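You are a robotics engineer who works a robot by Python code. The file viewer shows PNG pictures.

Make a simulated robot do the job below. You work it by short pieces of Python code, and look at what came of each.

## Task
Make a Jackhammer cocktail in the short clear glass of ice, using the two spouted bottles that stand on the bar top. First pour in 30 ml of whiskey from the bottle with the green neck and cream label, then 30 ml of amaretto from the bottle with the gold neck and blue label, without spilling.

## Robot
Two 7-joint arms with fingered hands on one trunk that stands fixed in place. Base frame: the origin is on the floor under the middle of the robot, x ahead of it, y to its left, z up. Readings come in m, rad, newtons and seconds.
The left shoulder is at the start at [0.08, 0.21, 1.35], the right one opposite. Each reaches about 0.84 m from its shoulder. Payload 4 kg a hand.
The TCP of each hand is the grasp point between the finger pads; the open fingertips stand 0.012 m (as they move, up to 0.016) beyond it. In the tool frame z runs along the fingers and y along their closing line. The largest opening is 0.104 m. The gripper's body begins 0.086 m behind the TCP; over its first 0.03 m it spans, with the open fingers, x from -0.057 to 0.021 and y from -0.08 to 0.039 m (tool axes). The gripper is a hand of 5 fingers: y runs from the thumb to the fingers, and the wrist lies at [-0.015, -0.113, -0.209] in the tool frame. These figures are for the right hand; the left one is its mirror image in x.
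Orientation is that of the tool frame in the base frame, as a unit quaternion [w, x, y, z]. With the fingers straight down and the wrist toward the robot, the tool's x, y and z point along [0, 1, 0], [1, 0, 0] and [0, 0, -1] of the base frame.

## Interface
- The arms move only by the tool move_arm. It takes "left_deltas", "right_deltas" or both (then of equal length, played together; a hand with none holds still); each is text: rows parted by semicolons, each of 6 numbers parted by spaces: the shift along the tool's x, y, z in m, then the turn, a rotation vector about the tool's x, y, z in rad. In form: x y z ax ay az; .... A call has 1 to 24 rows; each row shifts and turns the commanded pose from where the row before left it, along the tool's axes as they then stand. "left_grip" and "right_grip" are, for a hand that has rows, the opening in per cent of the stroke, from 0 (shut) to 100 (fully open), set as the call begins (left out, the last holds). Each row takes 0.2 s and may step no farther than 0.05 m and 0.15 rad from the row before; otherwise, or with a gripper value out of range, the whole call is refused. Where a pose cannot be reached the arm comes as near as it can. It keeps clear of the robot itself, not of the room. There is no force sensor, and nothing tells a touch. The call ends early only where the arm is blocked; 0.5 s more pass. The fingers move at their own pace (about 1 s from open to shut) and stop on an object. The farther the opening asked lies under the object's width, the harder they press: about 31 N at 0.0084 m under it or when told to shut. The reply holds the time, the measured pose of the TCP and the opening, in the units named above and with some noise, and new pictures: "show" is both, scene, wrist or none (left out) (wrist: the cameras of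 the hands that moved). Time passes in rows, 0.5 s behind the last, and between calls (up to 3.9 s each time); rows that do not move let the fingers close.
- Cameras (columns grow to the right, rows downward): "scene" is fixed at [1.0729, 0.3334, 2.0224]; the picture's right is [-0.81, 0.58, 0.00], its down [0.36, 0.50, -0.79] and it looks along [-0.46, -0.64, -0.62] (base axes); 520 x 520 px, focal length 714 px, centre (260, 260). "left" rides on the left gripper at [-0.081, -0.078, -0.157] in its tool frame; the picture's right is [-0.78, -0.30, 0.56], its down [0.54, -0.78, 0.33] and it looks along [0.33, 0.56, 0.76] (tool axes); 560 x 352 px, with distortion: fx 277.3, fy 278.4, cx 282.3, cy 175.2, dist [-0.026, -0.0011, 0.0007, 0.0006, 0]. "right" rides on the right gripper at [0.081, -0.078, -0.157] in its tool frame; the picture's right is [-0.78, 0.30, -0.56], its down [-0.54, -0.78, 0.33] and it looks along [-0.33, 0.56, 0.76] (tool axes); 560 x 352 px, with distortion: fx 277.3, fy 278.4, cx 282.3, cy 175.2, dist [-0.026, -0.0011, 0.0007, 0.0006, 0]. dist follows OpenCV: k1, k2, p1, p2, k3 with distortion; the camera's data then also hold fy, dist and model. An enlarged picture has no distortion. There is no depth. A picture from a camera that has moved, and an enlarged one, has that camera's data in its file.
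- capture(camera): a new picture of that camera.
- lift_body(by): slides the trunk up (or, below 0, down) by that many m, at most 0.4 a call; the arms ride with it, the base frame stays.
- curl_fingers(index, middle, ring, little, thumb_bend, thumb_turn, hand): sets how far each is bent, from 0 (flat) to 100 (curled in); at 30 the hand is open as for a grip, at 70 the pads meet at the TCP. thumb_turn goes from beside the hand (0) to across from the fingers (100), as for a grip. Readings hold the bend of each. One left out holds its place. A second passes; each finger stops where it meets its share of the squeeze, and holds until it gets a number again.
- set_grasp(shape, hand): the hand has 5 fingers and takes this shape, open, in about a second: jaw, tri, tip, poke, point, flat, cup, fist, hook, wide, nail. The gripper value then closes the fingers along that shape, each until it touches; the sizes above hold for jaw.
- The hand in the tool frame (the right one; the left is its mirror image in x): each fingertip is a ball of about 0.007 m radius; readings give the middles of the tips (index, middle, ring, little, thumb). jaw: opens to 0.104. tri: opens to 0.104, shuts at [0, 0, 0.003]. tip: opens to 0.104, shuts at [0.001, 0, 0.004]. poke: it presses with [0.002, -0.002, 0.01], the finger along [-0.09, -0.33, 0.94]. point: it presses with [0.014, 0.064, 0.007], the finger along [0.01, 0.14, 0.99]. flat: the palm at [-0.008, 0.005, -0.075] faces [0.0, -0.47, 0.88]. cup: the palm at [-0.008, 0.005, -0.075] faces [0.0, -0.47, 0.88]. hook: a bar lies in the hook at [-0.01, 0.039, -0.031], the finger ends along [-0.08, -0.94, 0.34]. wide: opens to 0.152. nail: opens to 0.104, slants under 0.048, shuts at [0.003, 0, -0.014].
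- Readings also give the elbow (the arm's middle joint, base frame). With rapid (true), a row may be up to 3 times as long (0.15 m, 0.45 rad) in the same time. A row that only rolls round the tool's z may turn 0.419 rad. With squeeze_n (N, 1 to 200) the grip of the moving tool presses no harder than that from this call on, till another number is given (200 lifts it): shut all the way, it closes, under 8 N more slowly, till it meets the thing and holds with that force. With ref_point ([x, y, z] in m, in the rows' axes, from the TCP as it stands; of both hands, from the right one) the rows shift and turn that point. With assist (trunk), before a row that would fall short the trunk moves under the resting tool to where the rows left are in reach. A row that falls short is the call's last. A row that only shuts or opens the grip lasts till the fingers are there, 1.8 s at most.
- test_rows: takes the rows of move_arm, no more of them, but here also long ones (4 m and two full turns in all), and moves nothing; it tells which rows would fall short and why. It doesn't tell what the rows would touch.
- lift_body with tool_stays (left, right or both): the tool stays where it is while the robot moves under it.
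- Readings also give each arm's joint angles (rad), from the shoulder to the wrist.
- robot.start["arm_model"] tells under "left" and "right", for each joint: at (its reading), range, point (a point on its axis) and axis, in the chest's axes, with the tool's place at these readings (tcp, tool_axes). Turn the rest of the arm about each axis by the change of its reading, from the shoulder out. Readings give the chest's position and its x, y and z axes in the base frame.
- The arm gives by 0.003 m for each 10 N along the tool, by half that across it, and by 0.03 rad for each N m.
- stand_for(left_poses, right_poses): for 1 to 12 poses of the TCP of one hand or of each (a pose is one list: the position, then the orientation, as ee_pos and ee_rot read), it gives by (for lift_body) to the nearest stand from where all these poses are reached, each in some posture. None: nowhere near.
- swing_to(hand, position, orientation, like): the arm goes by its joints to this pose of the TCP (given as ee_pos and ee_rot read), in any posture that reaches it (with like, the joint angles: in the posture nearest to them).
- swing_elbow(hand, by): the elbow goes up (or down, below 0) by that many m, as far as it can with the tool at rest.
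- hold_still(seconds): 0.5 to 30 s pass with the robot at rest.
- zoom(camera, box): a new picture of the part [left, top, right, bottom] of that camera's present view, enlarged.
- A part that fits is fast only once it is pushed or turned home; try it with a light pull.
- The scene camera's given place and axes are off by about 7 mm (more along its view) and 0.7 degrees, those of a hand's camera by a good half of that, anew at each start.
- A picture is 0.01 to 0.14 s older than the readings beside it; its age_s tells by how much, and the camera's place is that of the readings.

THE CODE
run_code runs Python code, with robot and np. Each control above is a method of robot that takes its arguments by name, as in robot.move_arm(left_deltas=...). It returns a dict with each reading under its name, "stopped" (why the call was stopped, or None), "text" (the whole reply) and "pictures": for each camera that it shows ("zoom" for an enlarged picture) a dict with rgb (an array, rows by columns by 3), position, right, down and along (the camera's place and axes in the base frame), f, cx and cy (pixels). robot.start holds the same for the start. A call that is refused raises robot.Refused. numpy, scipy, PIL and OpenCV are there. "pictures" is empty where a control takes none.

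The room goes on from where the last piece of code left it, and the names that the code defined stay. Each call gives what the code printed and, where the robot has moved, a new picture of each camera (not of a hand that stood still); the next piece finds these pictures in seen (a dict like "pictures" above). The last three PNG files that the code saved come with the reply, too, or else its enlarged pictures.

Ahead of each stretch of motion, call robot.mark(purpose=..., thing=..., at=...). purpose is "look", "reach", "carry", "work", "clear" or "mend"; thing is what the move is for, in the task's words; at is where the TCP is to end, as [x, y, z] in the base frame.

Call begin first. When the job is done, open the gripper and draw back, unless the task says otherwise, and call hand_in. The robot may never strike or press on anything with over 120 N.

Request:
begin()

```text
The code runs in /workdir/runs/start0.
time: 0.0
left_ee_pos: [0.4234, -0.0685, 1.4042]
left_ee_rot: [-0.001, 0.707, 0.708, -0.001]
left_gripper_width: 0.1035
left_shape: jaw
left_bend: [30.0, 30.0, 30.0, 30.0, 30.0, 97.0]
left_fingertips: [[-0.0059, 0.0584, 0.0024], [0.0109, 0.0584, 0.0039], [0.0284, 0.0595, 0.0009], [0.0427, 0.0564, -0.019], [-0.0003, -0.0588, 0.0018]]
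left_joint angles: [-0.054, 2.049, -1.112, 1.388, 1.293, -2.012, 1.333]
left_elbow: [0.3522, 0.2133, 1.4793]
right_ee_pos: [0.3109, -0.4365, 1.357]
right_ee_rot: [-0.002, 0.707, 0.707, 0.0]
right_gripper_width: 0.1034
right_shape: jaw
right_bend: [30.0, 30.0, 30.0, 30.0, 30.0, 97.0]
right_fingertips: [[0.006, 0.0577, 0.0034], [-0.0113, 0.0584, 0.004], [-0.0285, 0.0593, 0.0001], [-0.0431, 0.0568, -0.0191], [0.0006, -0.059, 0.0021]]
right_joint angles: [1.625, 1.491, -0.496, 1.794, 1.637, -1.995, 0.138]
right_elbow: [0.0534, -0.5082, 1.3076]
trunk travel left (down, up): [-0.725, 0.115]
chest position: [0.0029, -0.0017, 1.3494]
chest axes: [[1.0, 0.0, -0.0019], [0.0, 1.0, 0.0016], [0.0019, -0.0016, 1.0]]
at 0 s; pictures: scene, right, left
```

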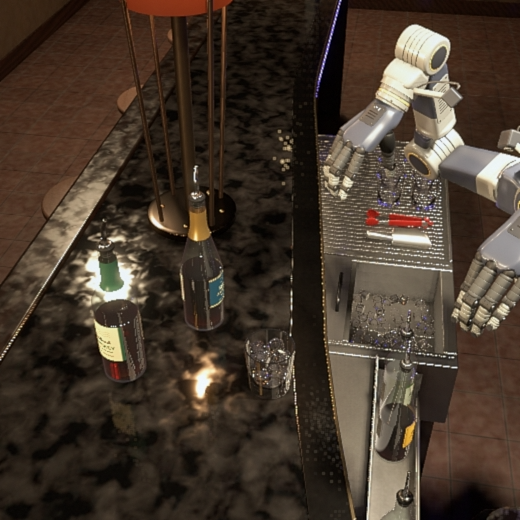

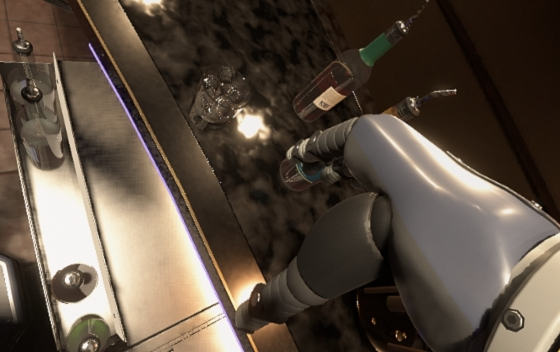

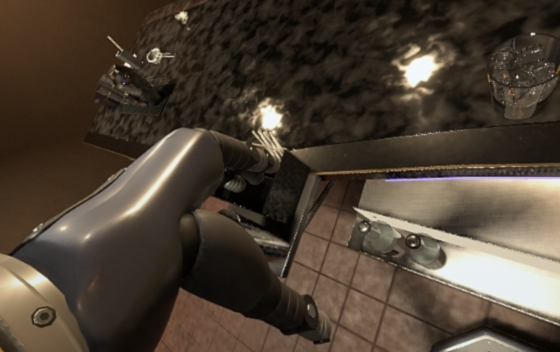

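```python
import json
def show(d,ind=0):
    for k,v in d.items():
        if isinstance(v,dict):
            print(' '*ind+str(k)+':'); show(v,ind+2)
        elif isinstance(v,np.ndarray) and v.size>50:
            print(' '*ind+str(k),v.shape)
        else: print(' '*ind+str(k),v)
show(robot.start)
z1=robot.zoom(camera='scene',box=[60,150,320,410])
print(z1['text'])
```

```text
stopped None
text time: 0.0
left_ee_pos: [0.4234, -0.0685, 1.4042]
left_ee_rot: [-0.001, 0.707, 0.708, -0.001]
left_gripper_width: 0.1035
left_shape: jaw
left_bend: [30.0, 30.0, 30.0, 30.0, 30.0, 97.0]
left_fingertips: [[-0.0059, 0.0584, 0.0024], [0.0109, 0.0584, 0.0039], [0.0284, 0.0595, 0.0009], [0.0427, 0.0564, -0.019], [-0.0003, -0.0588, 0.0018]]
left_joint angles: [-0.054, 2.049, -1.112, 1.388, 1.293, -2.012, 1.333]
left_elbow: [0.3522, 0.2133, 1.4793]
right_ee_pos: [0.3109, -0.4365, 1.357]
right_ee_rot: [-0.002, 0.707, 0.707, 0.0]
right_gripper_width: 0.1034
right_shape: jaw
right_bend: [30.0, 30.0, 30.0, 30.0, 30.0, 97.0]
right_fingertips: [[0.006, 0.0577, 0.0034], [-0.0113, 0.0584, 0.004], [-0.0285, 0.0593, 0.0001], [-0.0431, 0.0568, -0.0191], [0.0006, -0.059, 0.0021]]
right_joint angles: [1.625, 1.491, -0.496, 1.794, 1.637, -1.995, 0.138]
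right_elbow: [0.0534, -0.5082, 1.3076]
trunk travel left (down, up): [-0.725, 0.115]
chest position: [0.0029, -0.0017, 1.3494]
chest axes: [[1.0, 0.0, -0.0019], [0.0, 1.0, 0.0016], [0.0019, -0.0016, 1.0]]
time 0.0
left_ee_pos [0.4234, -0.0685, 1.4042]
left_ee_rot [-0.001, 0.707, 0.708, -0.001]
left_gripper_width 0.1035
left_shape jaw
left_bend [30.0, 30.0, 30.0, 30.0, 30.0, 97.0]
left_fingertips [[-0.0059, 0.0584, 0.0024], [0.0109, 0.0584, 0.0039], [0.0284, 0.0595, 0.0009], [0.0427, 0.0564, -0.019], [-0.0003, -0.0588, 0.0018]]
left_joint angles [-0.054, 2.049, -1.112, 1.388, 1.293, -2.012, 1.333]
left_elbow [0.3522, 0.2133, 1.4793]
right_ee_pos [0.3109, -0.4365, 1.357]
right_ee_rot [-0.002, 0.707, 0.707, 0.0]
right_gripper_width 0.1034
right_shape jaw
right_bend [30.0, 30.0, 30.0, 30.0, 30.0, 97.0]
right_fingertips [[0.006, 0.0577, 0.0034], [-0.0113, 0.0584, 0.004], [-0.0285, 0.0593, 0.0001], [-0.0431, 0.0568, -0.0191], [0.0006, -0.059, 0.0021]]
right_joint angles [1.625, 1.491, -0.496, 1.794, 1.637, -1.995, 0.138]
right_elbow [0.0534, -0.5082, 1.3076]
trunk travel left (down, up) [-0.725, 0.115]
chest position [0.0029, -0.0017, 1.3494]
chest axes [[1.0, 0.0, -0.0019], [0.0, 1.0, 0.0016], [0.0019, -0.0016, 1.0]]
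pictures:
  scene:
    position [1.0729 0.3334 2.0224]
    right [-0.8138  0.5812  0.    ]
    down [ 0.3575  0.5005 -0.7885]
    along [-0.4583 -0.6416 -0.6151]
    f 714.3
    cx 260.0
    cy 260.0
    age_s 0.102
    rgb (520, 520, 3)
  right:
    position [ 0.233  -0.3554  1.5143]
    right [ 0.2968 -0.7761  0.5564]
    down [-0.7771 -0.5349 -0.3317]
    along [ 0.5551 -0.3338 -0.7619]
    f 277.3
    cx 282.3
    cy 175.2
    fy 278.4
    dist [-0.026  -0.0011  0.0007  0.0006  0.    ]
    model radial
    age_s 0.034
    rgb (352, 560, 3)
  left:
    position [ 0.3449 -0.1513  1.5617]
    right [-0.2963 -0.776  -0.557 ]
    down [-0.7781  0.5342 -0.3303]
    along [ 0.5538  0.3356 -0.7621]
    f 277.3
    cx 282.3
    cy 175.2
    fy 278.4
    dist [-0.026  -0.0011  0.0007  0.0006  0.    ]
    model radial
    age_s 0.049
    rgb (352, 560, 3)
arm_model:
  left:
    at [-0.05428, 2.04971, -1.11212, 1.38684, 1.29311, -2.01271, 1.33291]
    range [[-1.8675, 1.8675], [-1.15192, 2.16421], [-2.56563, 2.56563], [0.03491, 2.56563], [-2.86234, 2.86234], [-2.00713, 2.00713], [-3.00197, 3.00197]]
    point [[0.0772, 0.2123, 0.0699], [0.0774, 0.2122, -0.0001], [0.1571, 0.2079, 0.0415], [0.348, 0.2156, 0.1308], [0.3214, 0.1291, 0.1684], [0.3037, -0.0499, 0.2647], [0.3459, -0.05, 0.2089]]
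    axis [[-0.0019, 0.0016, 1.0], [-0.0542, -0.9985, 0.0015], [-0.8853, 0.0474, -0.4625], [0.3901, -0.4658, -0.7943], [0.0869, 0.8774, -0.4718], [-0.7746, -0.2383, -0.5858], [-0.6034, 0.0011, 0.7975]]
    slides [False, False, False, False, False, False, False]
    tcp [0.4176, -0.0653, 0.0557]
    tool_axes [[-0.0015, 1.0, -0.0025], [1.0, 0.0015, 0.002], [0.002, -0.0025, -1.0]]
  right:
    at [1.62508, 1.48981, -0.49637, 1.79437, 1.63747, -1.99526, 0.13823]
    range [[-1.8675, 1.8675], [-1.15192, 2.16421], [-2.56563, 2.56563], [0.03491, 2.56563], [-2.86234, 2.86234], [-2.00713, 2.00713], [-3.00197, 3.00197]]
    point [[0.0772, -0.2077, 0.0706], [0.0774, -0.2078, 0.0006], [0.0725, -0.2974, -0.0066], [0.0518, -0.5045, -0.0408], [0.0959, -0.4725, 0.0407], [0.1918, -0.4465, 0.2188], [0.2341, -0.4466, 0.1631]]
    axis [[0.0019, -0.0016, -1.0], [-0.9985, 0.0543, -0.002], [-0.054, -0.9954, -0.0794], [-0.881, 0.01, 0.473], [0.4703, 0.1275, 0.8733], [0.11, -0.9903, 0.0853], [0.6042, -0.0015, -0.7968]]
    slides [False, False, False, False, False, False, False]
    tcp [0.3059, -0.4319, 0.0099]
    tool_axes [[-0.0003, 1.0, -0.0021], [1.0, 0.0003, 0.003], [0.003, -0.0021, -1.0]]
2.00 times; it has an f, cx and cy of its own
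at 0 s; pictures: 002_zoom.png
```

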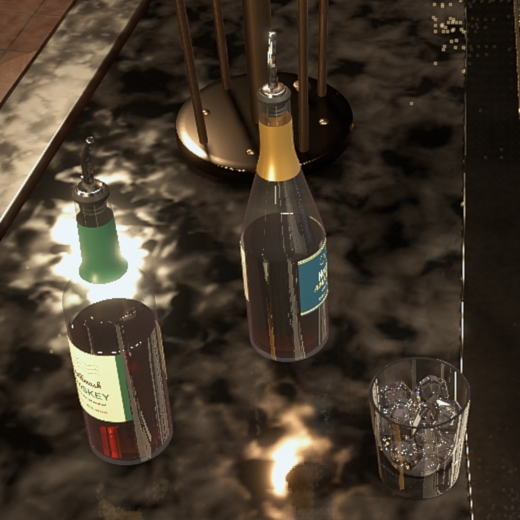

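```python
from PIL import Image, ImageDraw
import cv2
Z={}
def zoom(name,cam,box):
    r=robot.zoom(camera=cam,box=box); p=r['pictures']['zoom']; Z[name]=p
    print(name,p['rgb'].shape,{k:(np.round(v,4) if k!='rgb' and not isinstance(v,str) else None) for k,v in p.items() if k!='rgb'})
    return p
def sheet(names,fn,scale=1,gamma=1.0):
    ims=[Z[n]['rgb'] if isinstance(n,str) else n for n in names]
    H=max(i.shape[0] for i in ims)
    ims=[np.pad(i,((0,H-i.shape[0]),(0,0),(0,0))) for i in ims]
    a=np.concatenate(ims,1)
    a=(255*(a/255.)**gamma).astype(np.uint8)
    im=Image.fromarray(a); im=im.resize((int(im.width*scale),int(im.height*scale)),Image.LANCZOS); im.save(fn)
zoom('sw_top','scene',[62,210,152,300]);zoom('sw_bot','scene',[72,295,167,390])
zoom('sa_top','scene',[155,155,245,245]);zoom('sa_bot','scene',[155,245,245,335])
zoom('sg','scene',[225,318,315,408])
sheet(['sw_top','sw_bot'],'a.png',1.5,0.7);sheet(['sa_top','sa_bot'],'b.png',1.5,0.7);sheet(['sg'],'c.png',1.5,0.7)
```

```text
sw_top (520, 520, 3) {'position': array([1.0729, 0.3334, 2.0224]), 'right': array([-0.8138,  0.5812,  0.    ]), 'down': array([ 0.3575,  0.5005, -0.7885]), 'along': array([-0.4583, -0.6416, -0.6151]), 'f': np.float64(4127.3), 'cx': np.float64(1144.0), 'cy': np.float64(288.9), 'age_s': np.float64(0.102)}
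sw_bot (520, 520, 3) {'position': array([1.0729, 0.3334, 2.0224]), 'right': array([-0.8138,  0.5812,  0.    ]), 'down': array([ 0.3575,  0.5005, -0.7885]), 'along': array([-0.4583, -0.6416, -0.6151]), 'f': np.float64(3910.1), 'cx': np.float64(1029.1), 'cy': np.float64(-191.6), 'age_s': np.float64(0.102)}
sa_top (520, 520, 3) {'position': array([1.0729, 0.3334, 2.0224]), 'right': array([-0.8138,  0.5812,  0.    ]), 'down': array([ 0.3575,  0.5005, -0.7885]), 'along': array([-0.4583, -0.6416, -0.6151]), 'f': np.float64(4127.3), 'cx': np.float64(606.7), 'cy': np.float64(606.7), 'age_s': np.float64(0.102)}
sa_bot (520, 520, 3) {'position': array([1.0729, 0.3334, 2.0224]), 'right': array([-0.8138,  0.5812,  0.    ]), 'down': array([ 0.3575,  0.5005, -0.7885]), 'along': array([-0.4583, -0.6416, -0.6151]), 'f': np.float64(4127.3), 'cx': np.float64(606.7), 'cy': np.float64(86.7), 'age_s': np.float64(0.102)}
sg (520, 520, 3) {'position': array([1.0729, 0.3334, 2.0224]), 'right': array([-0.8138,  0.5812,  0.    ]), 'down': array([ 0.3575,  0.5005, -0.7885]), 'along': array([-0.4583, -0.6416, -0.6151]), 'f': np.float64(4127.3), 'cx': np.float64(202.2), 'cy': np.float64(-335.1), 'age_s': np.float64(0.102)}
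at 0 s; pictures: a.png, b.png, c.png
```

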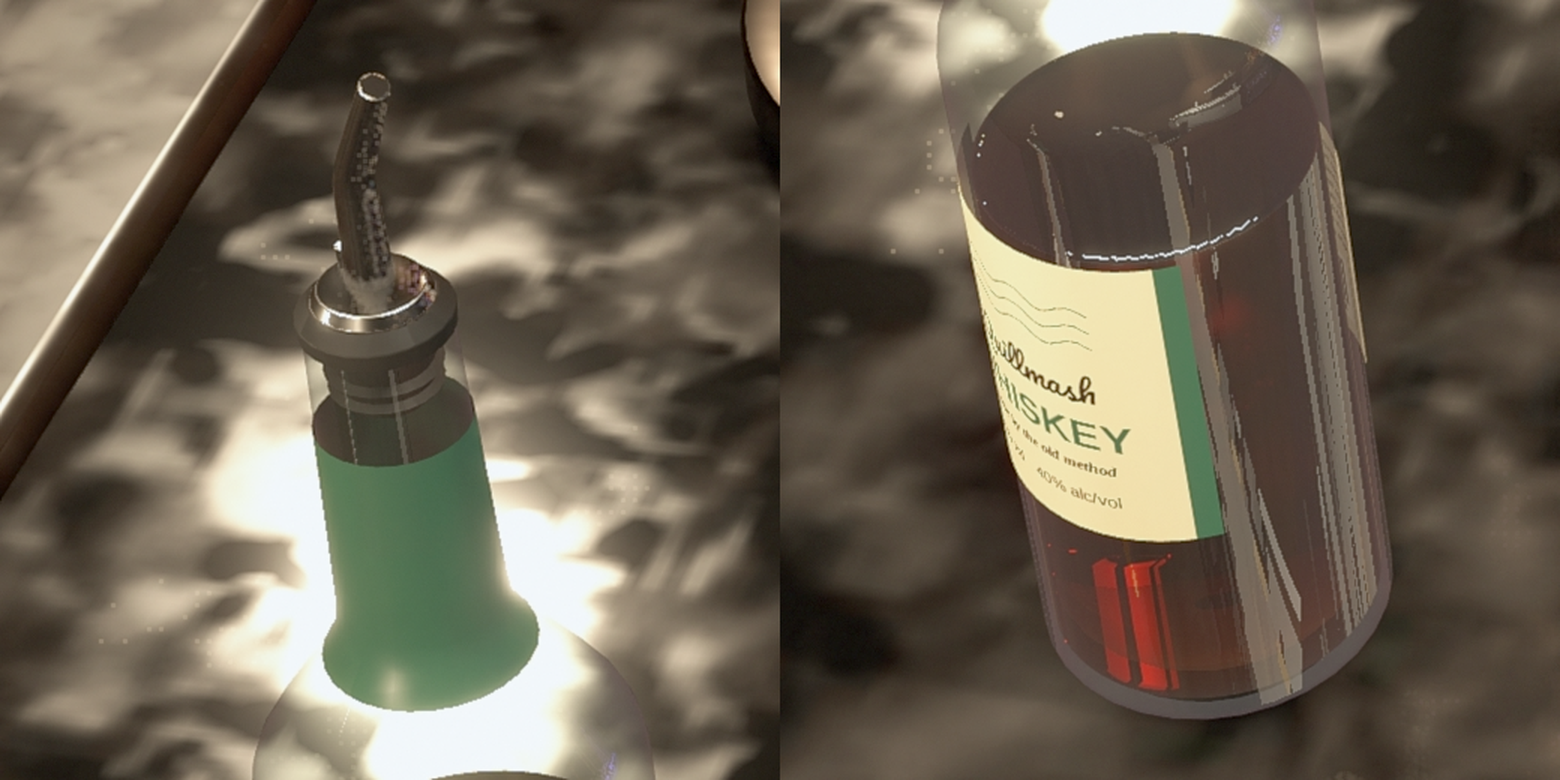

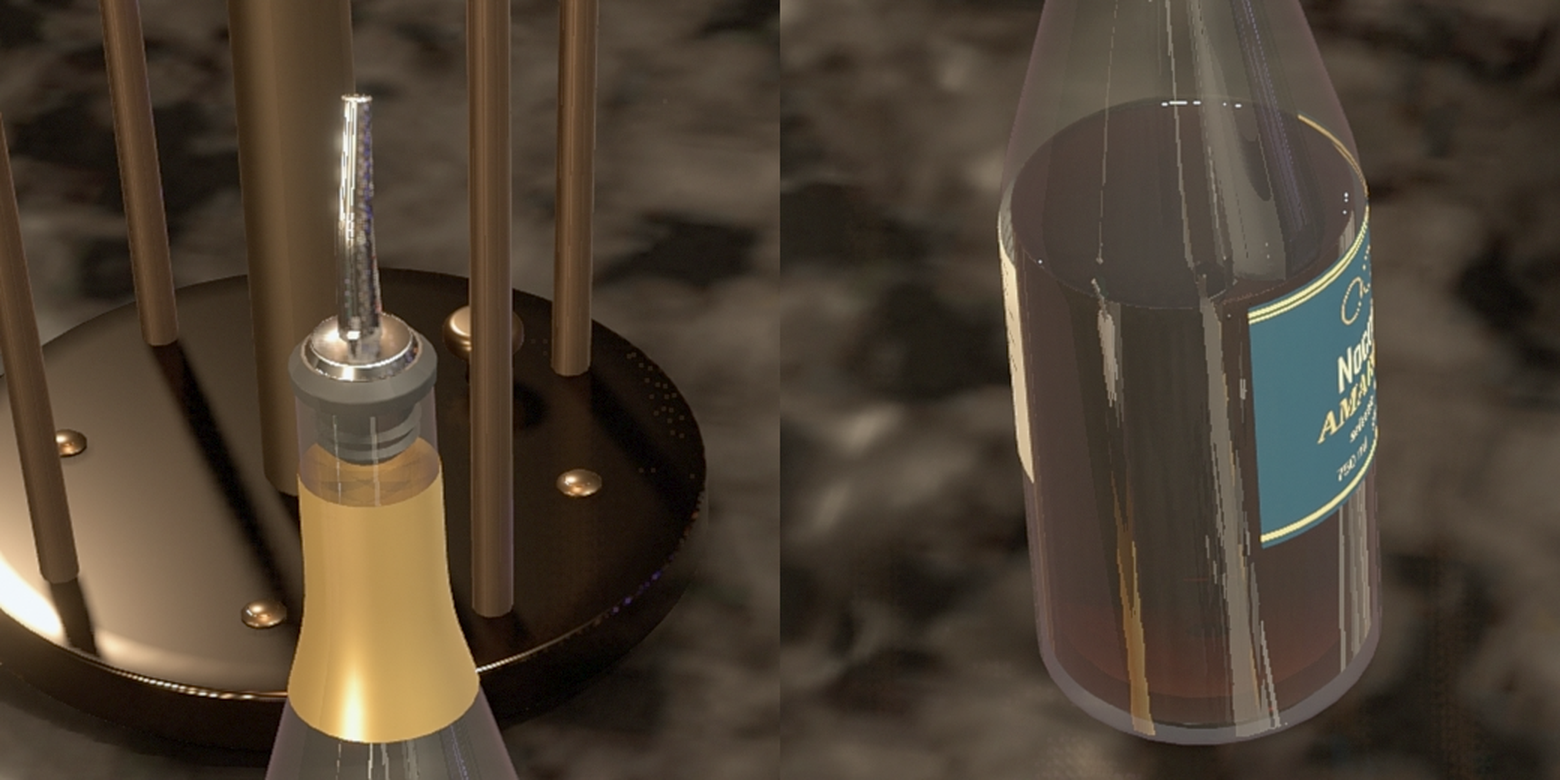

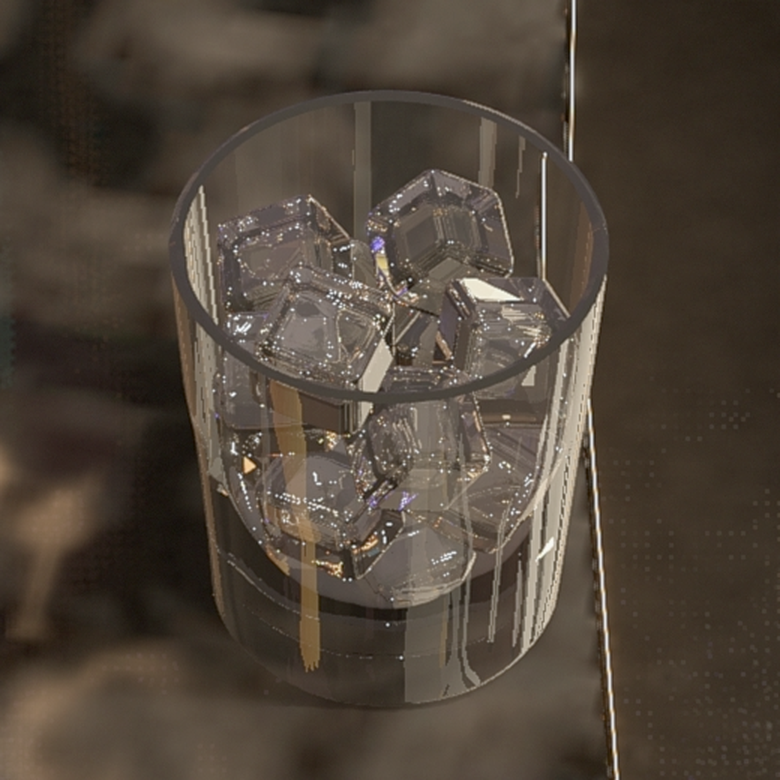

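```python
zoom('rw_top','right',[350,0,440,90]);zoom('rw_bot','right',[285,40,375,130])
zoom('ra_top','right',[380,65,470,155]);zoom('ra_bot','right',[270,125,360,215])
zoom('rg','right',[180,55,260,135]);zoom('lg','left',[465,25,560,125])
sheet(['rw_top','rw_bot'],'a.png',1.4,0.6);sheet(['ra_top','ra_bot'],'b.png',1.4,0.6);sheet(['rg','lg'],'c.png',1.4,0.6)
```

```text
rw_top (350, 560, 3) {'position': array([ 0.233 , -0.3554,  1.5143]), 'right': array([ 0.2968, -0.7761,  0.5564]), 'down': array([-0.7771, -0.5349, -0.3317]), 'along': array([ 0.5551, -0.3338, -0.7619]), 'f': np.float64(1043.4), 'cx': np.float64(-150.6), 'cy': np.float64(670.6), 'age_s': np.float64(0.034)}
rw_bot (350, 560, 3) {'position': array([ 0.233 , -0.3554,  1.5143]), 'right': array([ 0.2968, -0.7761,  0.5564]), 'down': array([-0.7771, -0.5349, -0.3317]), 'along': array([ 0.5551, -0.3338, -0.7619]), 'f': np.float64(1066.7), 'cx': np.float64(94.8), 'cy': np.float64(523.3), 'age_s': np.float64(0.034)}
ra_top (350, 560, 3) {'position': array([ 0.233 , -0.3554,  1.5143]), 'right': array([ 0.2968, -0.7761,  0.5564]), 'down': array([-0.7771, -0.5349, -0.3317]), 'along': array([ 0.5551, -0.3338, -0.7619]), 'f': np.float64(1060.7), 'cx': np.float64(-272.5), 'cy': np.float64(427.2), 'age_s': np.float64(0.034)}
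ra_bot (350, 560, 3) {'position': array([ 0.233 , -0.3554,  1.5143]), 'right': array([ 0.2968, -0.7761,  0.5564]), 'down': array([-0.7771, -0.5349, -0.3317]), 'along': array([ 0.5551, -0.3338, -0.7619]), 'f': np.float64(1079.8), 'cx': np.float64(152.3), 'cy': np.float64(195.2), 'age_s': np.float64(0.034)}
rg (350, 560, 3) {'position': array([ 0.233 , -0.3554,  1.5143]), 'right': array([ 0.2968, -0.7761,  0.5564]), 'down': array([-0.7771, -0.5349, -0.3317]), 'along': array([ 0.5551, -0.3338, -0.7619]), 'f': np.float64(1200.6), 'cx': np.float64(551.9), 'cy': np.float64(523.5), 'age_s': np.float64(0.034)}
lg (350, 560, 3) {'position': array([ 0.3449, -0.1513,  1.5617]), 'right': array([-0.2963, -0.776 , -0.557 ]), 'down': array([-0.7781,  0.5342, -0.3303]), 'along': array([ 0.5538,  0.3356, -0.7621]), 'f': np.float64(924.1), 'cx': np.float64(-432.0), 'cy': np.float64(519.0), 'age_s': np.float64(0.049)}
at 0 s; pictures: a.png, b.png, c.png
```

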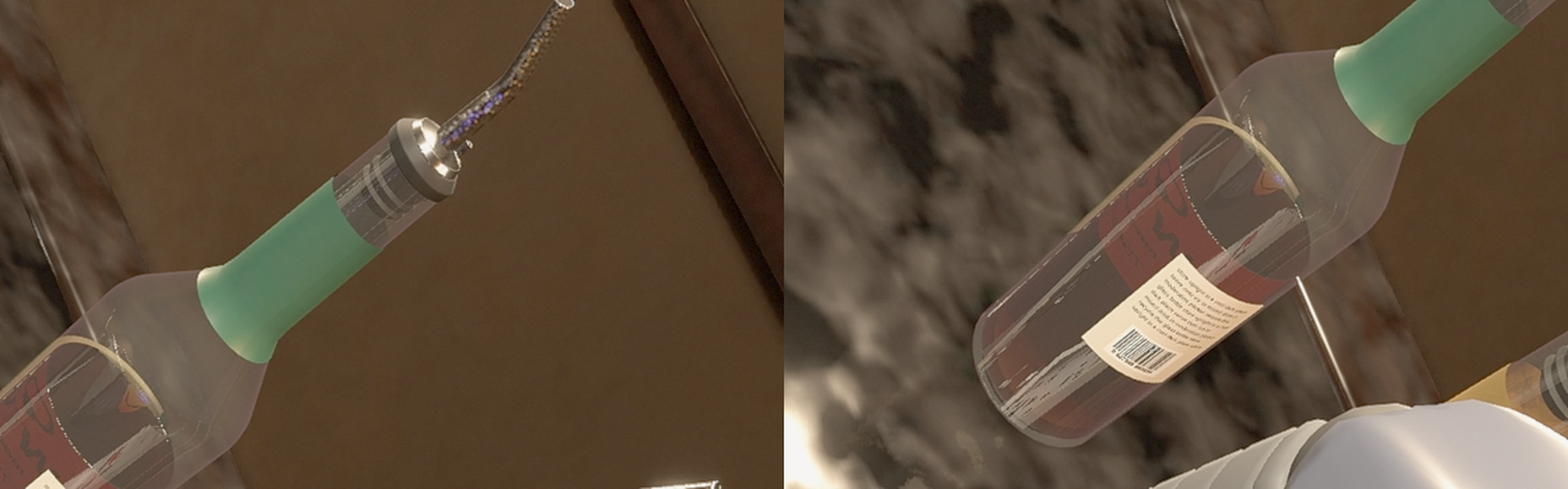

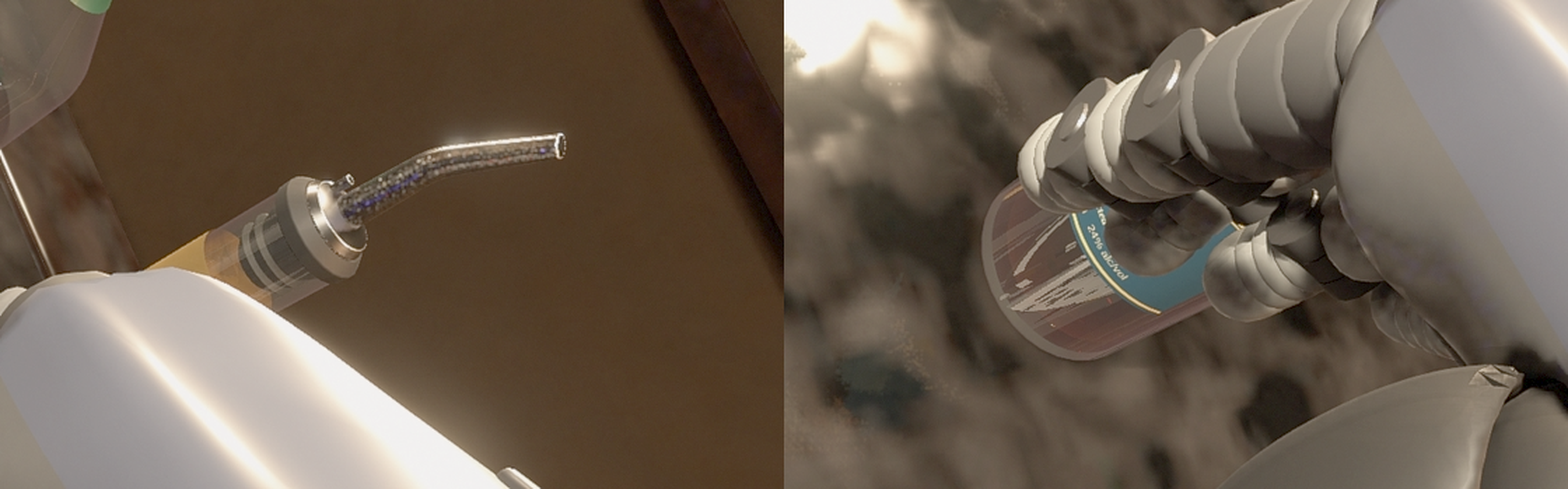

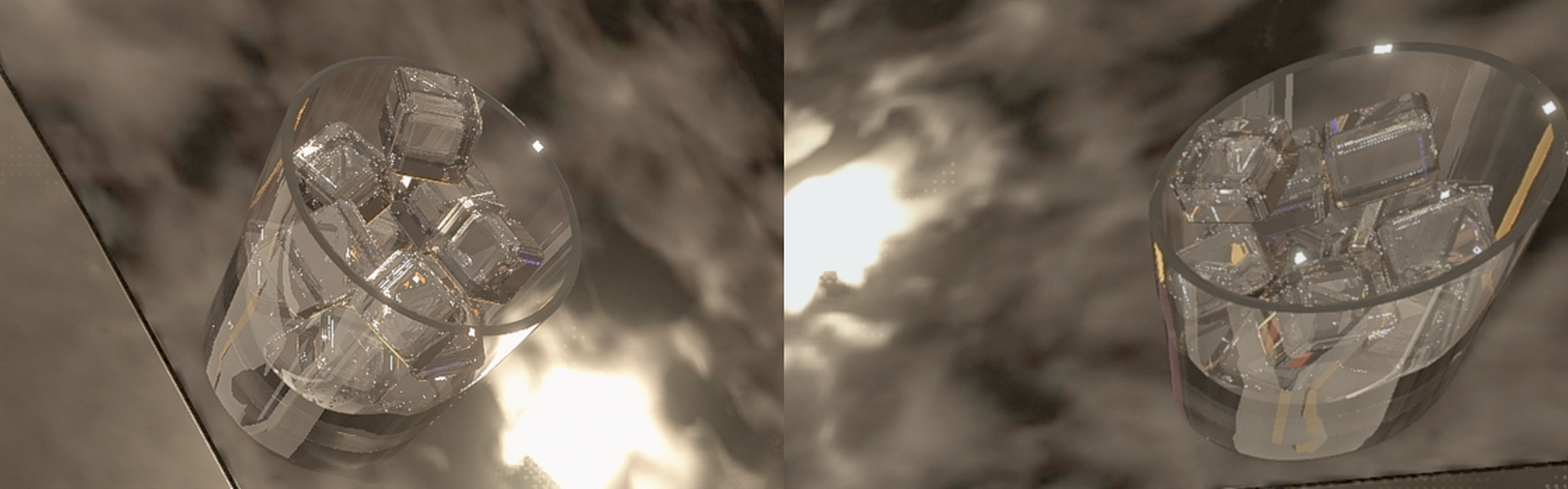

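```python
from scipy.spatial.transform import Rotation as Rot
from scipy.optimize import least_squares
np.set_printoptions(precision=4,suppress=True,linewidth=160)
def ray(p,u,v):
    if isinstance(p,str): p=Z[p]
    if 'dist' in p:
        K=np.array([[p['f'],0,p['cx']],[0,p['fy'],p['cy']],[0,0,1.]])
        x,y=cv2.undistortPoints(np.array([[[u,v]]],float),K,np.array(p['dist'],float))[0,0]
    else: x,y=(u-p['cx'])/p['f'],(v-p['cy'])/p['f']
    d=np.array(p['along'])+x*np.array(p['right'])+y*np.array(p['down'])
    return np.array(p['position']),d/np.linalg.norm(d)
def proj(p,X):
    if isinstance(p,str): p=Z[p]
    X=np.atleast_2d(X)-p['position']
    z=X@p['along'];x=X@p['right']/z;y=X@p['down']/z
    if 'dist' in p:
        k1,k2,p1,p2,k3=p['dist'];r2=x*x+y*y;s=1+k1*r2+k2*r2*r2
        x,y=x*s+2*p1*x*y+p2*(r2+2*x*x),y*s+p1*(r2+2*y*y)+2*p2*x*y
        return np.stack([p['f']*x+p['cx'],p['fy']*y+p['cy']],1)
    return np.stack([p['f']*x+p['cx'],p['f']*y+p['cy']],1)
def tri(rs):
    A=np.zeros((3,3));b=np.zeros(3)
    for o,d in rs:
        M=np.eye(3)-np.outer(d,d);A+=M;b+=M@o
    X=np.linalg.solve(A,b)
    return X,np.array([np.linalg.norm(np.cross(X-o,d)) for o,d in rs])
def onz(r,z):
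    o,d=r;return o+d*(z-o[2])/d[2]
S=lambda n,u,v:ray(n,(u%780)/1.5,v/1.5)
H=lambda n,u,v:ray(n,(u%784)/1.4,v/1.4)
print('w tip',tri([S('sw_top',373,87),H('rw_top',566,3)]))
print('w spoutbase',tri([S('sw_top',369,295),H('rw_top',443,145)]))
print('w vent',tri([S('sw_top',338,245),H('rw_top',469,144)]))
print('a tip',tri([S('sa_top',356,97),H('ra_top',561,146)]))
print('a spoutbase',tri([S('sa_top',360,345),H('ra_top',345,212)]))
print('a vent',tri([S('sa_top',355,338),H('ra_top',350,178)]))
print('g',tri([S('sg',389,245),H('rg',432,196),H('lg',1360,178)]))
print('g',tri([H('rg',432,196),H('lg',1360,178)]))
print('w base',tri([S('sw_bot',1218,600),H('rw_bot',1048,372)]))
print('a base',tri([S('sa_bot',1210,630),H('ra_bot',1062,272)]))
print('g base',tri([S('sg',385,590),H('rg',320,360),H('lg',1300,380)]))
```

```text
w tip (array([ 0.7469, -0.5264,  1.4062]), array([0.0007, 0.0007]))
w spoutbase (array([ 0.7505, -0.5363,  1.3578]), array([0.0018, 0.0018]))
w vent (array([ 0.7519, -0.543 ,  1.364 ]), array([0.0004, 0.0004]))
a tip (array([ 0.5564, -0.5739,  1.4121]), array([0.0008, 0.0008]))
a spoutbase (array([ 0.5645, -0.5652,  1.3644]), array([0.0021, 0.0021]))
a vent (array([ 0.5683, -0.56  ,  1.3696]), array([0.0016, 0.0016]))
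g (array([ 0.5603, -0.3574,  1.1706]), array([0.0028, 0.0036, 0.0033]))
g (array([ 0.5554, -0.3567,  1.1779]), array([0.0024, 0.0024]))
w base (array([ 0.7523, -0.5366,  1.0831]), array([0.0046, 0.0046]))
a base (array([ 0.5646, -0.5673,  1.0809]), array([0.0033, 0.0033]))
g base (array([ 0.5632, -0.3549,  1.076 ]), array([0.0031, 0.0076, 0.0055]))
at 0 s; pictures: none, as the robot has not moved
```

```python
zoom('arm','scene',[300,10,520,230]);zoom('arm2','scene',[300,170,520,390]);zoom('lamp','scene',[70,0,330,260]);zoom('rail','scene',[290,290,520,520])
sheet(['arm','arm2'],'a.png',1.5,0.7);sheet(['lamp','rail'],'b.png',1.5,0.6)
P0=robot.start['pictures']
sheet([P0['right']['rgb']],'c.png',2.6,0.6)
```

```text
arm (520, 520, 3) {'position': array([1.0729, 0.3334, 2.0224]), 'right': array([-0.8138,  0.5812,  0.    ]), 'down': array([ 0.3575,  0.5005, -0.7885]), 'along': array([-0.4583, -0.6416, -0.6151]), 'f': np.float64(1688.4), 'cx': np.float64(-94.5), 'cy': np.float64(590.9), 'age_s': np.float64(0.102)}
arm2 (520, 520, 3) {'position': array([1.0729, 0.3334, 2.0224]), 'right': array([-0.8138,  0.5812,  0.    ]), 'down': array([ 0.3575,  0.5005, -0.7885]), 'along': array([-0.4583, -0.6416, -0.6151]), 'f': np.float64(1688.4), 'cx': np.float64(-94.5), 'cy': np.float64(212.7), 'age_s': np.float64(0.102)}
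lamp (520, 520, 3) {'position': array([1.0729, 0.3334, 2.0224]), 'right': array([-0.8138,  0.5812,  0.    ]), 'down': array([ 0.3575,  0.5005, -0.7885]), 'along': array([-0.4583, -0.6416, -0.6151]), 'f': np.float64(1428.7), 'cx': np.float64(380.0), 'cy': np.float64(520.0), 'age_s': np.float64(0.102)}
rail (520, 520, 3) {'position': array([1.0729, 0.3334, 2.0224]), 'right': array([-0.8138,  0.5812,  0.    ]), 'down': array([ 0.3575,  0.5005, -0.7885]), 'along': array([-0.4583, -0.6416, -0.6151]), 'f': np.float64(1615.0), 'cx': np.float64(-67.8), 'cy': np.float64(-67.8), 'age_s': np.float64(0.102)}
at 0 s; pictures: a.png, b.png, c.png
```

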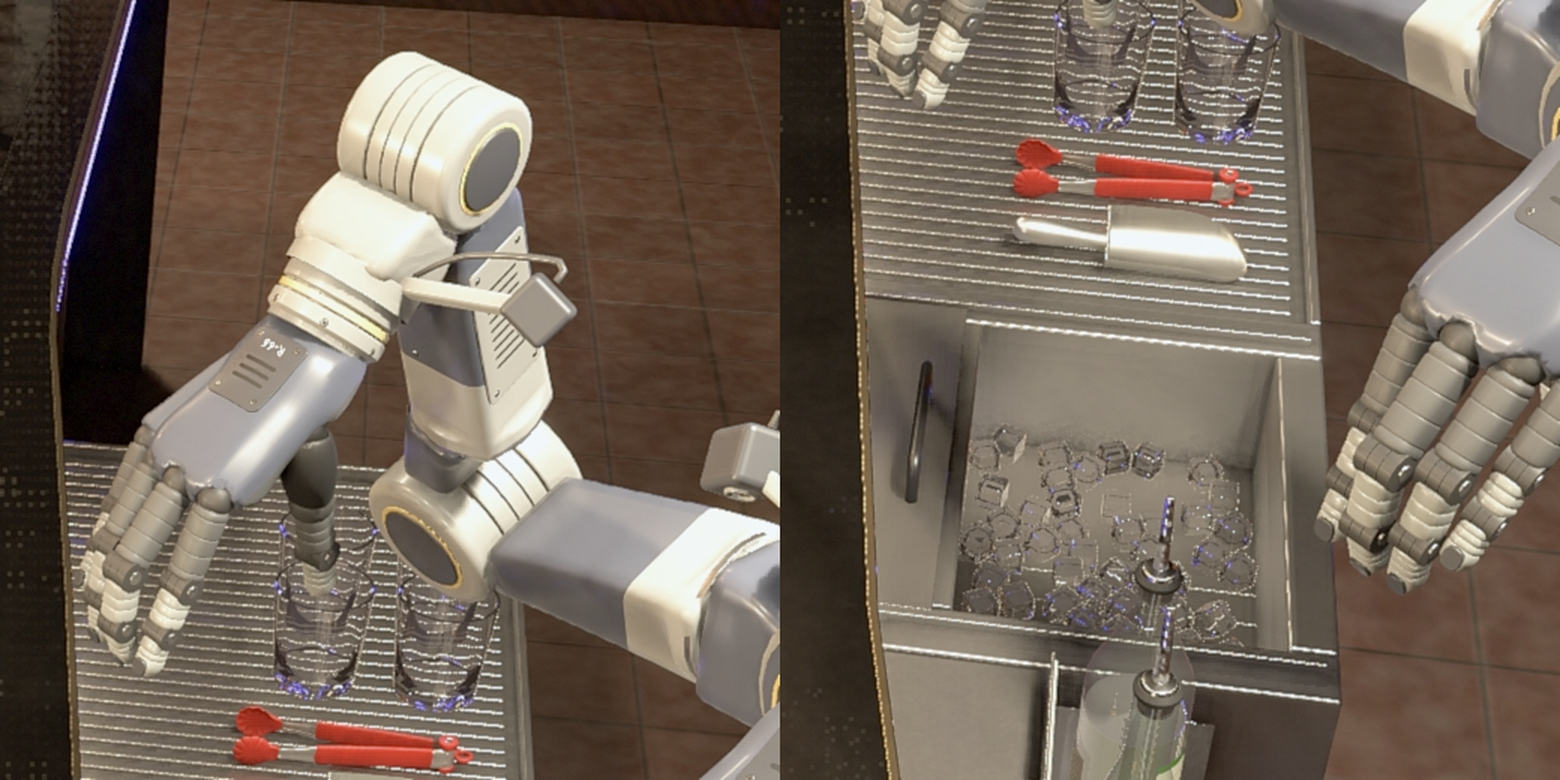

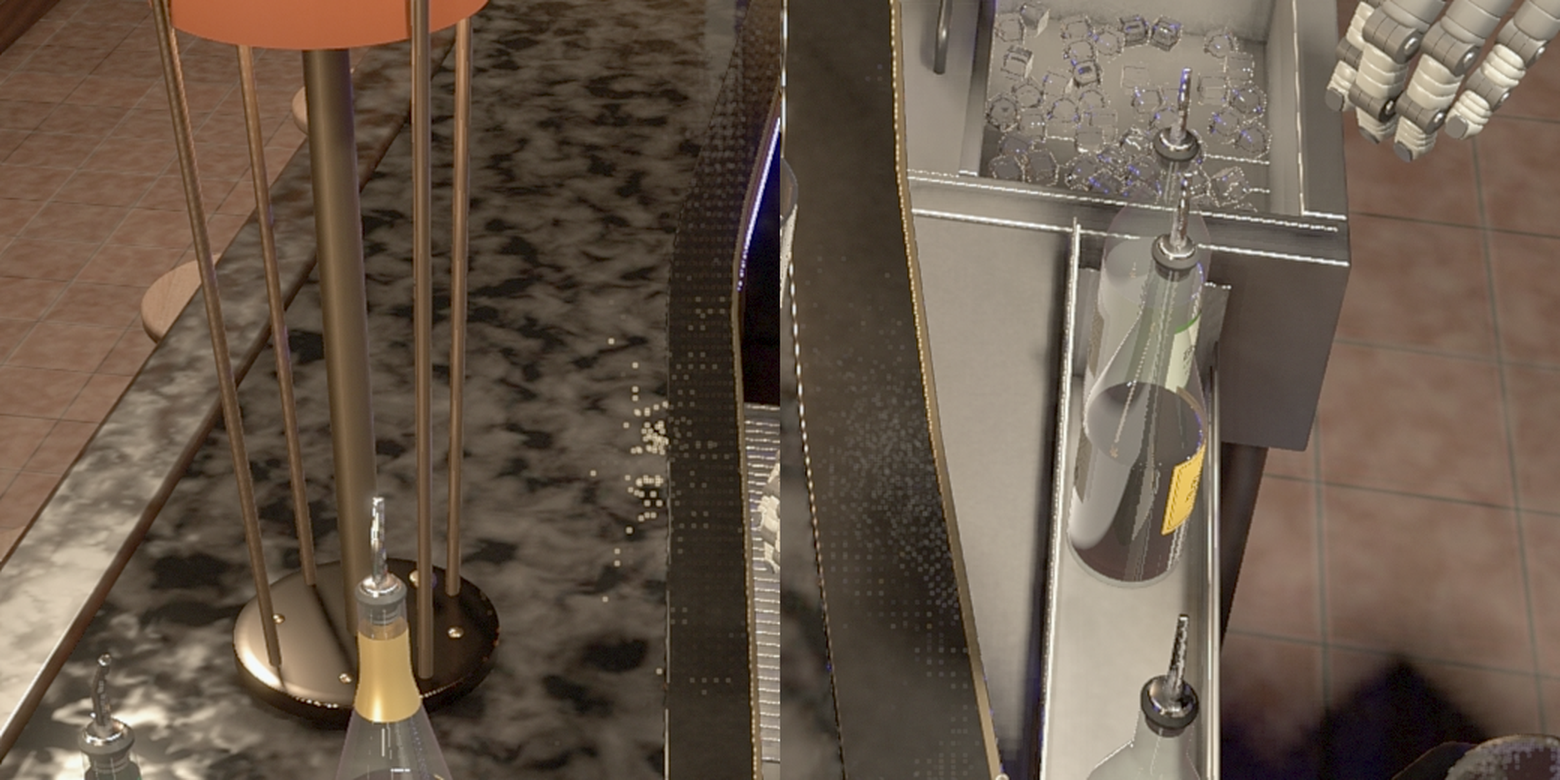

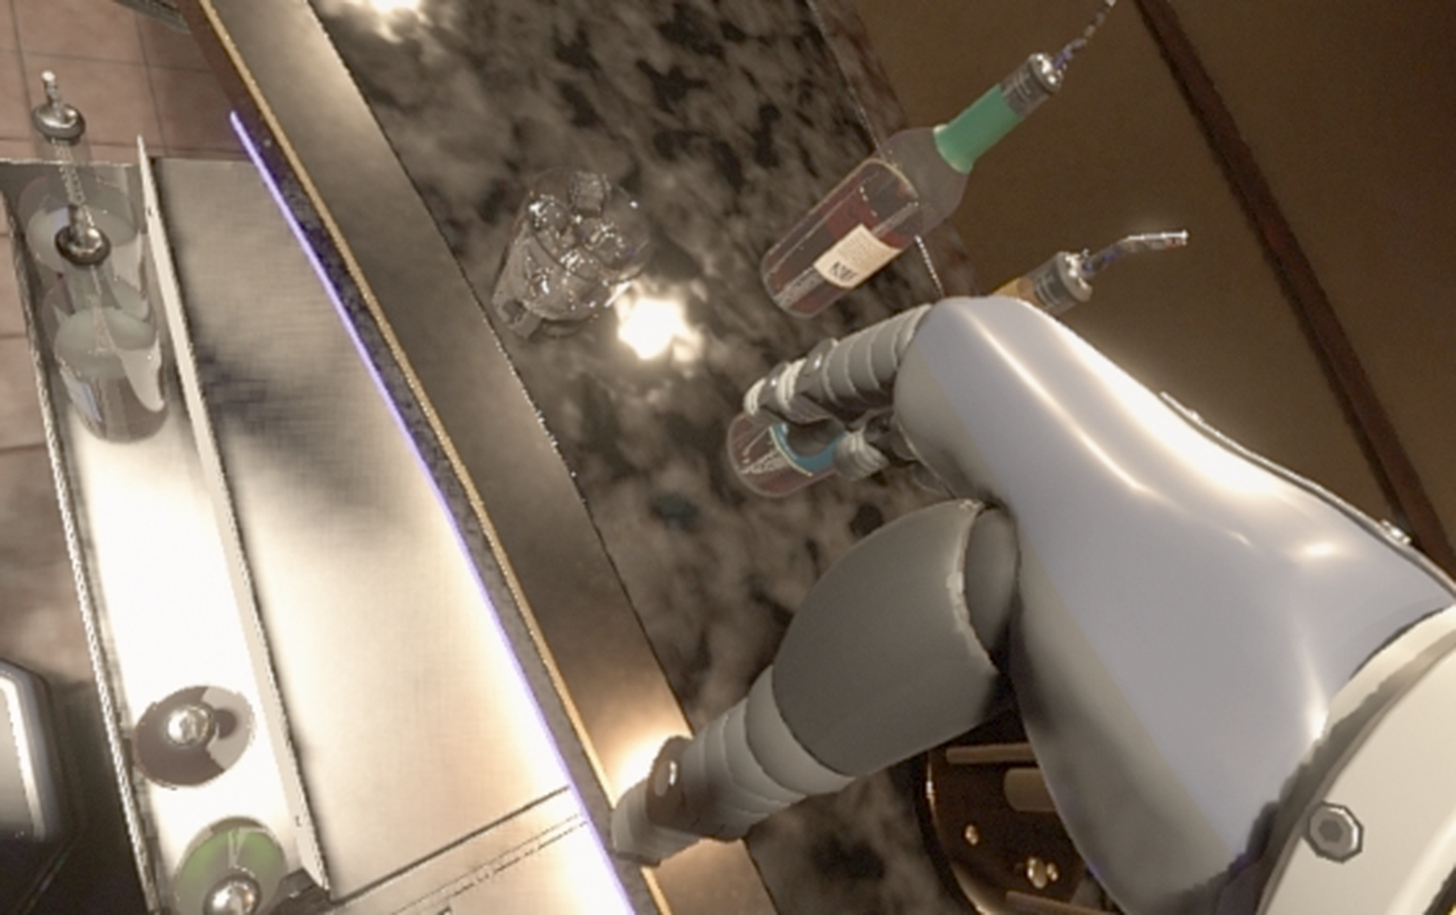

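```python
def adj(p,e):
    q=dict(p);R=Rot.from_rotvec(e[3:]).as_matrix()
    q['position']=np.array(p['position'])+e[:3]
    for k in('right','down','along'): q[k]=R@np.array(p[k])
    return q
def circ(c,r,n=180,ax=None):
    t=np.linspace(0,2*np.pi,n,endpoint=False)
    if ax is None: a,b=np.array([1.,0,0]),np.array([0,1.,0])
    else:
        a=np.cross(ax,[0.3,0.5,0.8]);a/=np.linalg.norm(a);b=np.cross(ax,a)
    return np.array(c)+r*(np.outer(np.cos(t),a)+np.outer(np.sin(t),b))
def cres(p,u,v,c,r):
    X=onz(ray(p,u,v),c[2]);return np.hypot(*(X-c)[:2])-r
def sres(p,u,v,c,r):
    o,d=ray(p,u,v);n=np.array([-d[1],d[0]]);n/=np.linalg.norm(n);return abs(n@(c[:2]-o[:2]))-r
s=lambda L:[((u%780)/1.5,v/1.5) for u,v in L]
h=lambda L:[((u%784)/1.4,v/1.4) for u,v in L]
rim={'sg':s([(169,248),(609,250),(389,90),(389,401),(235,135),(545,135),(230,354),(548,356)]),
 'rg':h([(372,56),(281,140),(582,240),(485,337),(330,266),(500,105),(310,80),(560,305)]),
 'lg':h([(1148,212),(1385,42),(1300,313),(1230,102),(1500,268),(1530,66)])}
gb={'sg':s([(385,709),(250,658),(520,660),(214,595)]),'rg':h([(205,372),(250,440),(330,468)]),'lg':h([(1280,461),(1180,420),(1400,430)])}
wb={'sw_bot':s([(1205,719),(1060,660),(1391,590),(1330,680)]),'rw_bot':h([(973,352),(1062,447),(1005,418)])}
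ab={'sa_bot':s([(1210,744),(1045,672),(1378,655),(1120,730),(1310,722)]),'ra_bot':h([(982,245),(1080,360),(1015,322)])}
ws={'sw_bot':s([(938,50),(1020,490),(1328,110),(1385,520)]),'rw_bot':h([(1000,297),(1160,145),(1110,428),(1340,245)])}
as_={'sa_bot':s([(1000,240),(1035,620),(1370,240),(1379,600)]),'ra_bot':h([(1005,192),(1190,320)])}
pts=[(('sw_top',s([(373,87)])[0]),('rw_top',h([(566,3)])[0])),(('sa_top',s([(356,97)])[0]),('ra_top',h([(561,146)])[0])),(('sw_top',s([(338,245)])[0]),('rw_top',h([(469,144)])[0]))]
def cams(x):
    E={'s':x[0:6],'r':x[6:12],'l':x[12:18]}
    return {n:adj(p,E[n[0]]) for n,p in Z.items() if n[0] in 'srl' and n not in('lamp','rail')}
def res(x):
    C=cams(x);gx,gy,gz,gr,zb,gbr,wx,wy,wr,ax,ay,ar=x[18:30];r=[]
    for D,c,rr in((rim,[gx,gy,gz],gr),(gb,[gx,gy,zb],gbr),(wb,[wx,wy,zb+.003],wr-.0005),(ab,[ax,ay,zb+.003],ar-.0005)):
        for n,L in D.items(): r+=[cres(C[n],u,v,np.array(c),rr)/.0008 for u,v in L]
    for D,c,rr in((ws,[wx,wy,0],wr),(as_,[ax,ay,0],ar)):
        for n,L in D.items(): r+=[sres(C[n],u,v,np.array(c),rr)/.0005 for u,v in L]
    for a,b in pts: r+=[tri([ray(C[a[0]],*a[1]),ray(C[b[0]],*b[1])])[1][0]/.0004]
    r+=list(x[0:3]/.005)+list(x[3:6]/.008)+list(x[6:9]/.003)+list(x[9:12]/.006)+list(x[12:15]/.003)+list(x[15:18]/.006)
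    return np.array(r)
x0=np.r_[np.zeros(18),.56,-.357,1.172,.043,1.075,.037,.751,-.537,.038,.565,-.566,.038]
f=least_squares(res,x0,loss='soft_l1');X0=f.x;print(f.x[:18].reshape(3,6),f.x[18:],f.cost);print(np.round(res(f.x),1))
print('sd',np.sqrt(np.diag(np.linalg.inv(f.jac.T@f.jac)))[18:])
C=cams(X0)
for a,b in pts: print(tri([ray(C[a[0]],*a[1]),ray(C[b[0]],*b[1])]))
```

```text
[[-0.0004 -0.0007 -0.0027 -0.0004  0.0024  0.0068]
 [-0.0027 -0.0005 -0.0004  0.0094 -0.0018 -0.0042]
 [ 0.003   0.0008  0.0013 -0.0026 -0.0007  0.0026]] [ 0.5644 -0.3577  1.1712  0.0426  1.0754  0.0341  0.7532 -0.5378  0.0375  0.567  -0.57    0.0388] 23.53954138361546
[-0.1 -0.1  0.  -0.6 -0.5  0.6  0.2 -0.1  0.4 -0.5  0.6 -0.   1.2 -0.1 -0.5 -0.3  0.3 -0.  -0.6 -2.4  3.2  0.6 -0.1  0.1  0.3  0.8  0.3 -0.  -2.7 -0.5  2.1
 -1.  -0.9  0.2  0.3  0.1  0.3 -0.1  1.  -0.2  0.4  1.4 -0.4  1.3  0.7 -1.5 -2.1 -0.3  0.3 -0.6 -0.2  0.   0.3  2.7 -2.   0.7 -0.4  1.2 -1.  -1.3  0.4  1.2
  0.5  0.2 -0.1 -0.1 -0.5 -0.1  0.3  0.9 -0.9 -0.2 -0.1  1.6 -0.3 -0.7  1.   0.3  0.4 -0.4 -0.1  0.4]
sd [0.0034 0.003  0.0038 0.0003 0.0048 0.0006 0.0039 0.0041 0.0003 0.0038 0.004  0.0004]
(array([ 0.7506, -0.5305,  1.4038]), array([0.0005, 0.0005]))
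(array([ 0.5597, -0.5799,  1.4089]), array([0.0002, 0.0002]))
(array([ 0.7555, -0.547 ,  1.3613]), array([0.0001, 0.0001]))
at 0 s; pictures: none, as the robot has not moved
```

```python
G=np.array([X0[18],X0[19],X0[20]]);GR=X0[21];ZB=X0[22];W=np.array([X0[24],X0[25],ZB]);WR=X0[26];A=np.array([X0[27],X0[28],ZB]);AR=X0[29]
def rz(p,u,v,c):
    o,d=ray(p,u,v);t=(c[:2]-o[:2])@d[:2]/(d[:2]@d[:2]);X=o+t*d
    return np.round([np.linalg.norm((X-c)[:2]),X[2]-ZB],4)
print('whiskey')
for u,v in h([(1230,80),(1268,55),(1340,48),(1385,207),(1397,155),(1412,132),(1485,0)]): print(rz(C['rw_bot'],u,v,W))
for u,v in h([(335,178),(380,247),(405,118),(450,195)]): print(rz(C['rw_top'],u,v,W))
print('amaretto')
for u,v in s([(1000,230),(1008,150),(1043,0),(1368,190),(1345,110),(1300,0)]): print(rz(C['sa_bot'],u,v,A))
for u,v in s([(288,700),(479,680),(301,600),(447,600),(298,480),(442,475),(289,370),(437,365)]): print(rz(C['sa_top'],u,v,A))
def fitlev(p,L,c):
    f=least_squares(lambda x:[cres(p,u,v,np.array([c[0]+x[2],c[1]+x[3],x[0]]),x[1]) for u,v in L]+[x[2]*.5,x[3]*.5],[1.2,.035,0,0]);return f.x-[ZB,0,0,0],f.fun
print(fitlev(C['sw_bot'],s([(1160,32),(1110,258),(1240,226),(1315,125),(972,170),(1040,62),(1260,55)]),W))
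print(fitlev(C['sa_bot'],s([(1180,102),(1180,306),(1012,205),(1040,262),(1360,200),(1240,105)]),A))
print('edge inner',[onz(ray(adj(P0['scene'],X0[:6]),u,v),ZB) for u,v in[(293,150),(292,260),(292,320),(296,400),(304,515)]])
print('edge outer',[onz(ray(adj(P0['scene'],X0[:6]),u,v),ZB) for u,v in[(316,120),(319,200),(323,290),(331,400),(350,515)]])
print('edge r',[onz(ray(adj(P0['right'],X0[6:12]),u/2.6,v/2.6),ZB) for u,v in[(200,0),(400,380),(600,790),(660,900),(300,0),(500,340),(690,735)]])
print('lamp',onz(ray(adj(P0['scene'],X0[:6]),191,212),ZB+.02),onz(ray(adj(P0['scene'],X0[:6]),148,212),ZB+.02))
print('far edge',[onz(ray(adj(P0['scene'],X0[:6]),u,v),ZB) for u,v in[(0,360),(75,255),(150,135)]])
print('rail tip',tri([ray(adj(P0['scene'],X0[:6]),409,311),ray(adj(P0['right'],X0[6:12]),240/2.6,895/2.6)]),tri([ray(adj(P0['scene'],X0[:6]),407,364),ray(adj(P0['right'],X0[6:12]),195/2.6,722/2.6)]))
```

```text
whiskey
[0.0373 0.1597]
[0.0344 0.1765]
[0.0189 0.1979]
[0.0355 0.1773]
[0.0233 0.1916]
[0.0202 0.2005]
[0.0012 0.2447]
[0.0122 0.2503]
[0.0152 0.2491]
[0.0118 0.2771]
[0.0165 0.2749]
amaretto
[0.0389 0.1216]
[0.0359 0.1427]
[0.0261 0.1808]
[0.0394 0.1262]
[0.0352 0.1477]
[0.0268 0.1769]
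[0.0198 0.2005]
[0.0194 0.2027]
[0.0157 0.2251]
[0.0137 0.223 ]
[0.0146 0.2542]
[0.0141 0.2534]
[0.0148 0.2802]
[0.0142 0.2795]
(array([ 0.1364,  0.0346,  0.0008, -0.0003]), array([-0.0002, -0.    , -0.    ,  0.0005, -0.0003,  0.0007, -0.0007,  0.0004, -0.0001]))
(array([ 0.1248,  0.0357, -0.0005,  0.0003]), array([-0.0006, -0.0011,  0.0011, -0.0001,  0.0013, -0.0005, -0.0003,  0.0002]))
edge inner [array([ 0.0219, -1.0027,  1.0754]), array([ 0.3153, -0.6202,  1.0754]), array([ 0.4302, -0.4686,  1.0754]), array([ 0.547 , -0.3033,  1.0754]), array([ 0.6717, -0.1209,  1.0754])]
edge outer [array([-0.1388, -1.1047,  1.0754]), array([ 0.119 , -0.7711,  1.0754]), array([ 0.3238, -0.5042,  1.0754]), array([ 0.4977, -0.2687,  1.0754]), array([ 0.6161, -0.0819,  1.0754])]
edge r [array([ 0.6111, -0.0778,  1.0754]), array([ 0.4533, -0.3151,  1.0754]), array([ 0.2896, -0.5393,  1.0754]), array([ 0.2483, -0.6007,  1.0754]), array([ 0.6649, -0.1109,  1.0754]), array([ 0.5188, -0.3506,  1.0754]), array([ 0.3416, -0.5853,  1.0754])]
lamp [ 0.4131 -0.8777  1.0954] [ 0.4943 -0.9346  1.0954]
far edge [array([ 0.9312, -0.6889,  1.0754]), array([ 0.6907, -0.9049,  1.0754]), array([ 0.2962, -1.2979,  1.0754])]
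rail tip (array([ 0.1816, -0.3937,  1.0259]), array([0.001, 0.001])) (array([ 0.2456, -0.3249,  0.9658]), array([0.0022, 0.0022]))
at 0 s; pictures: none, as the robot has not moved
```

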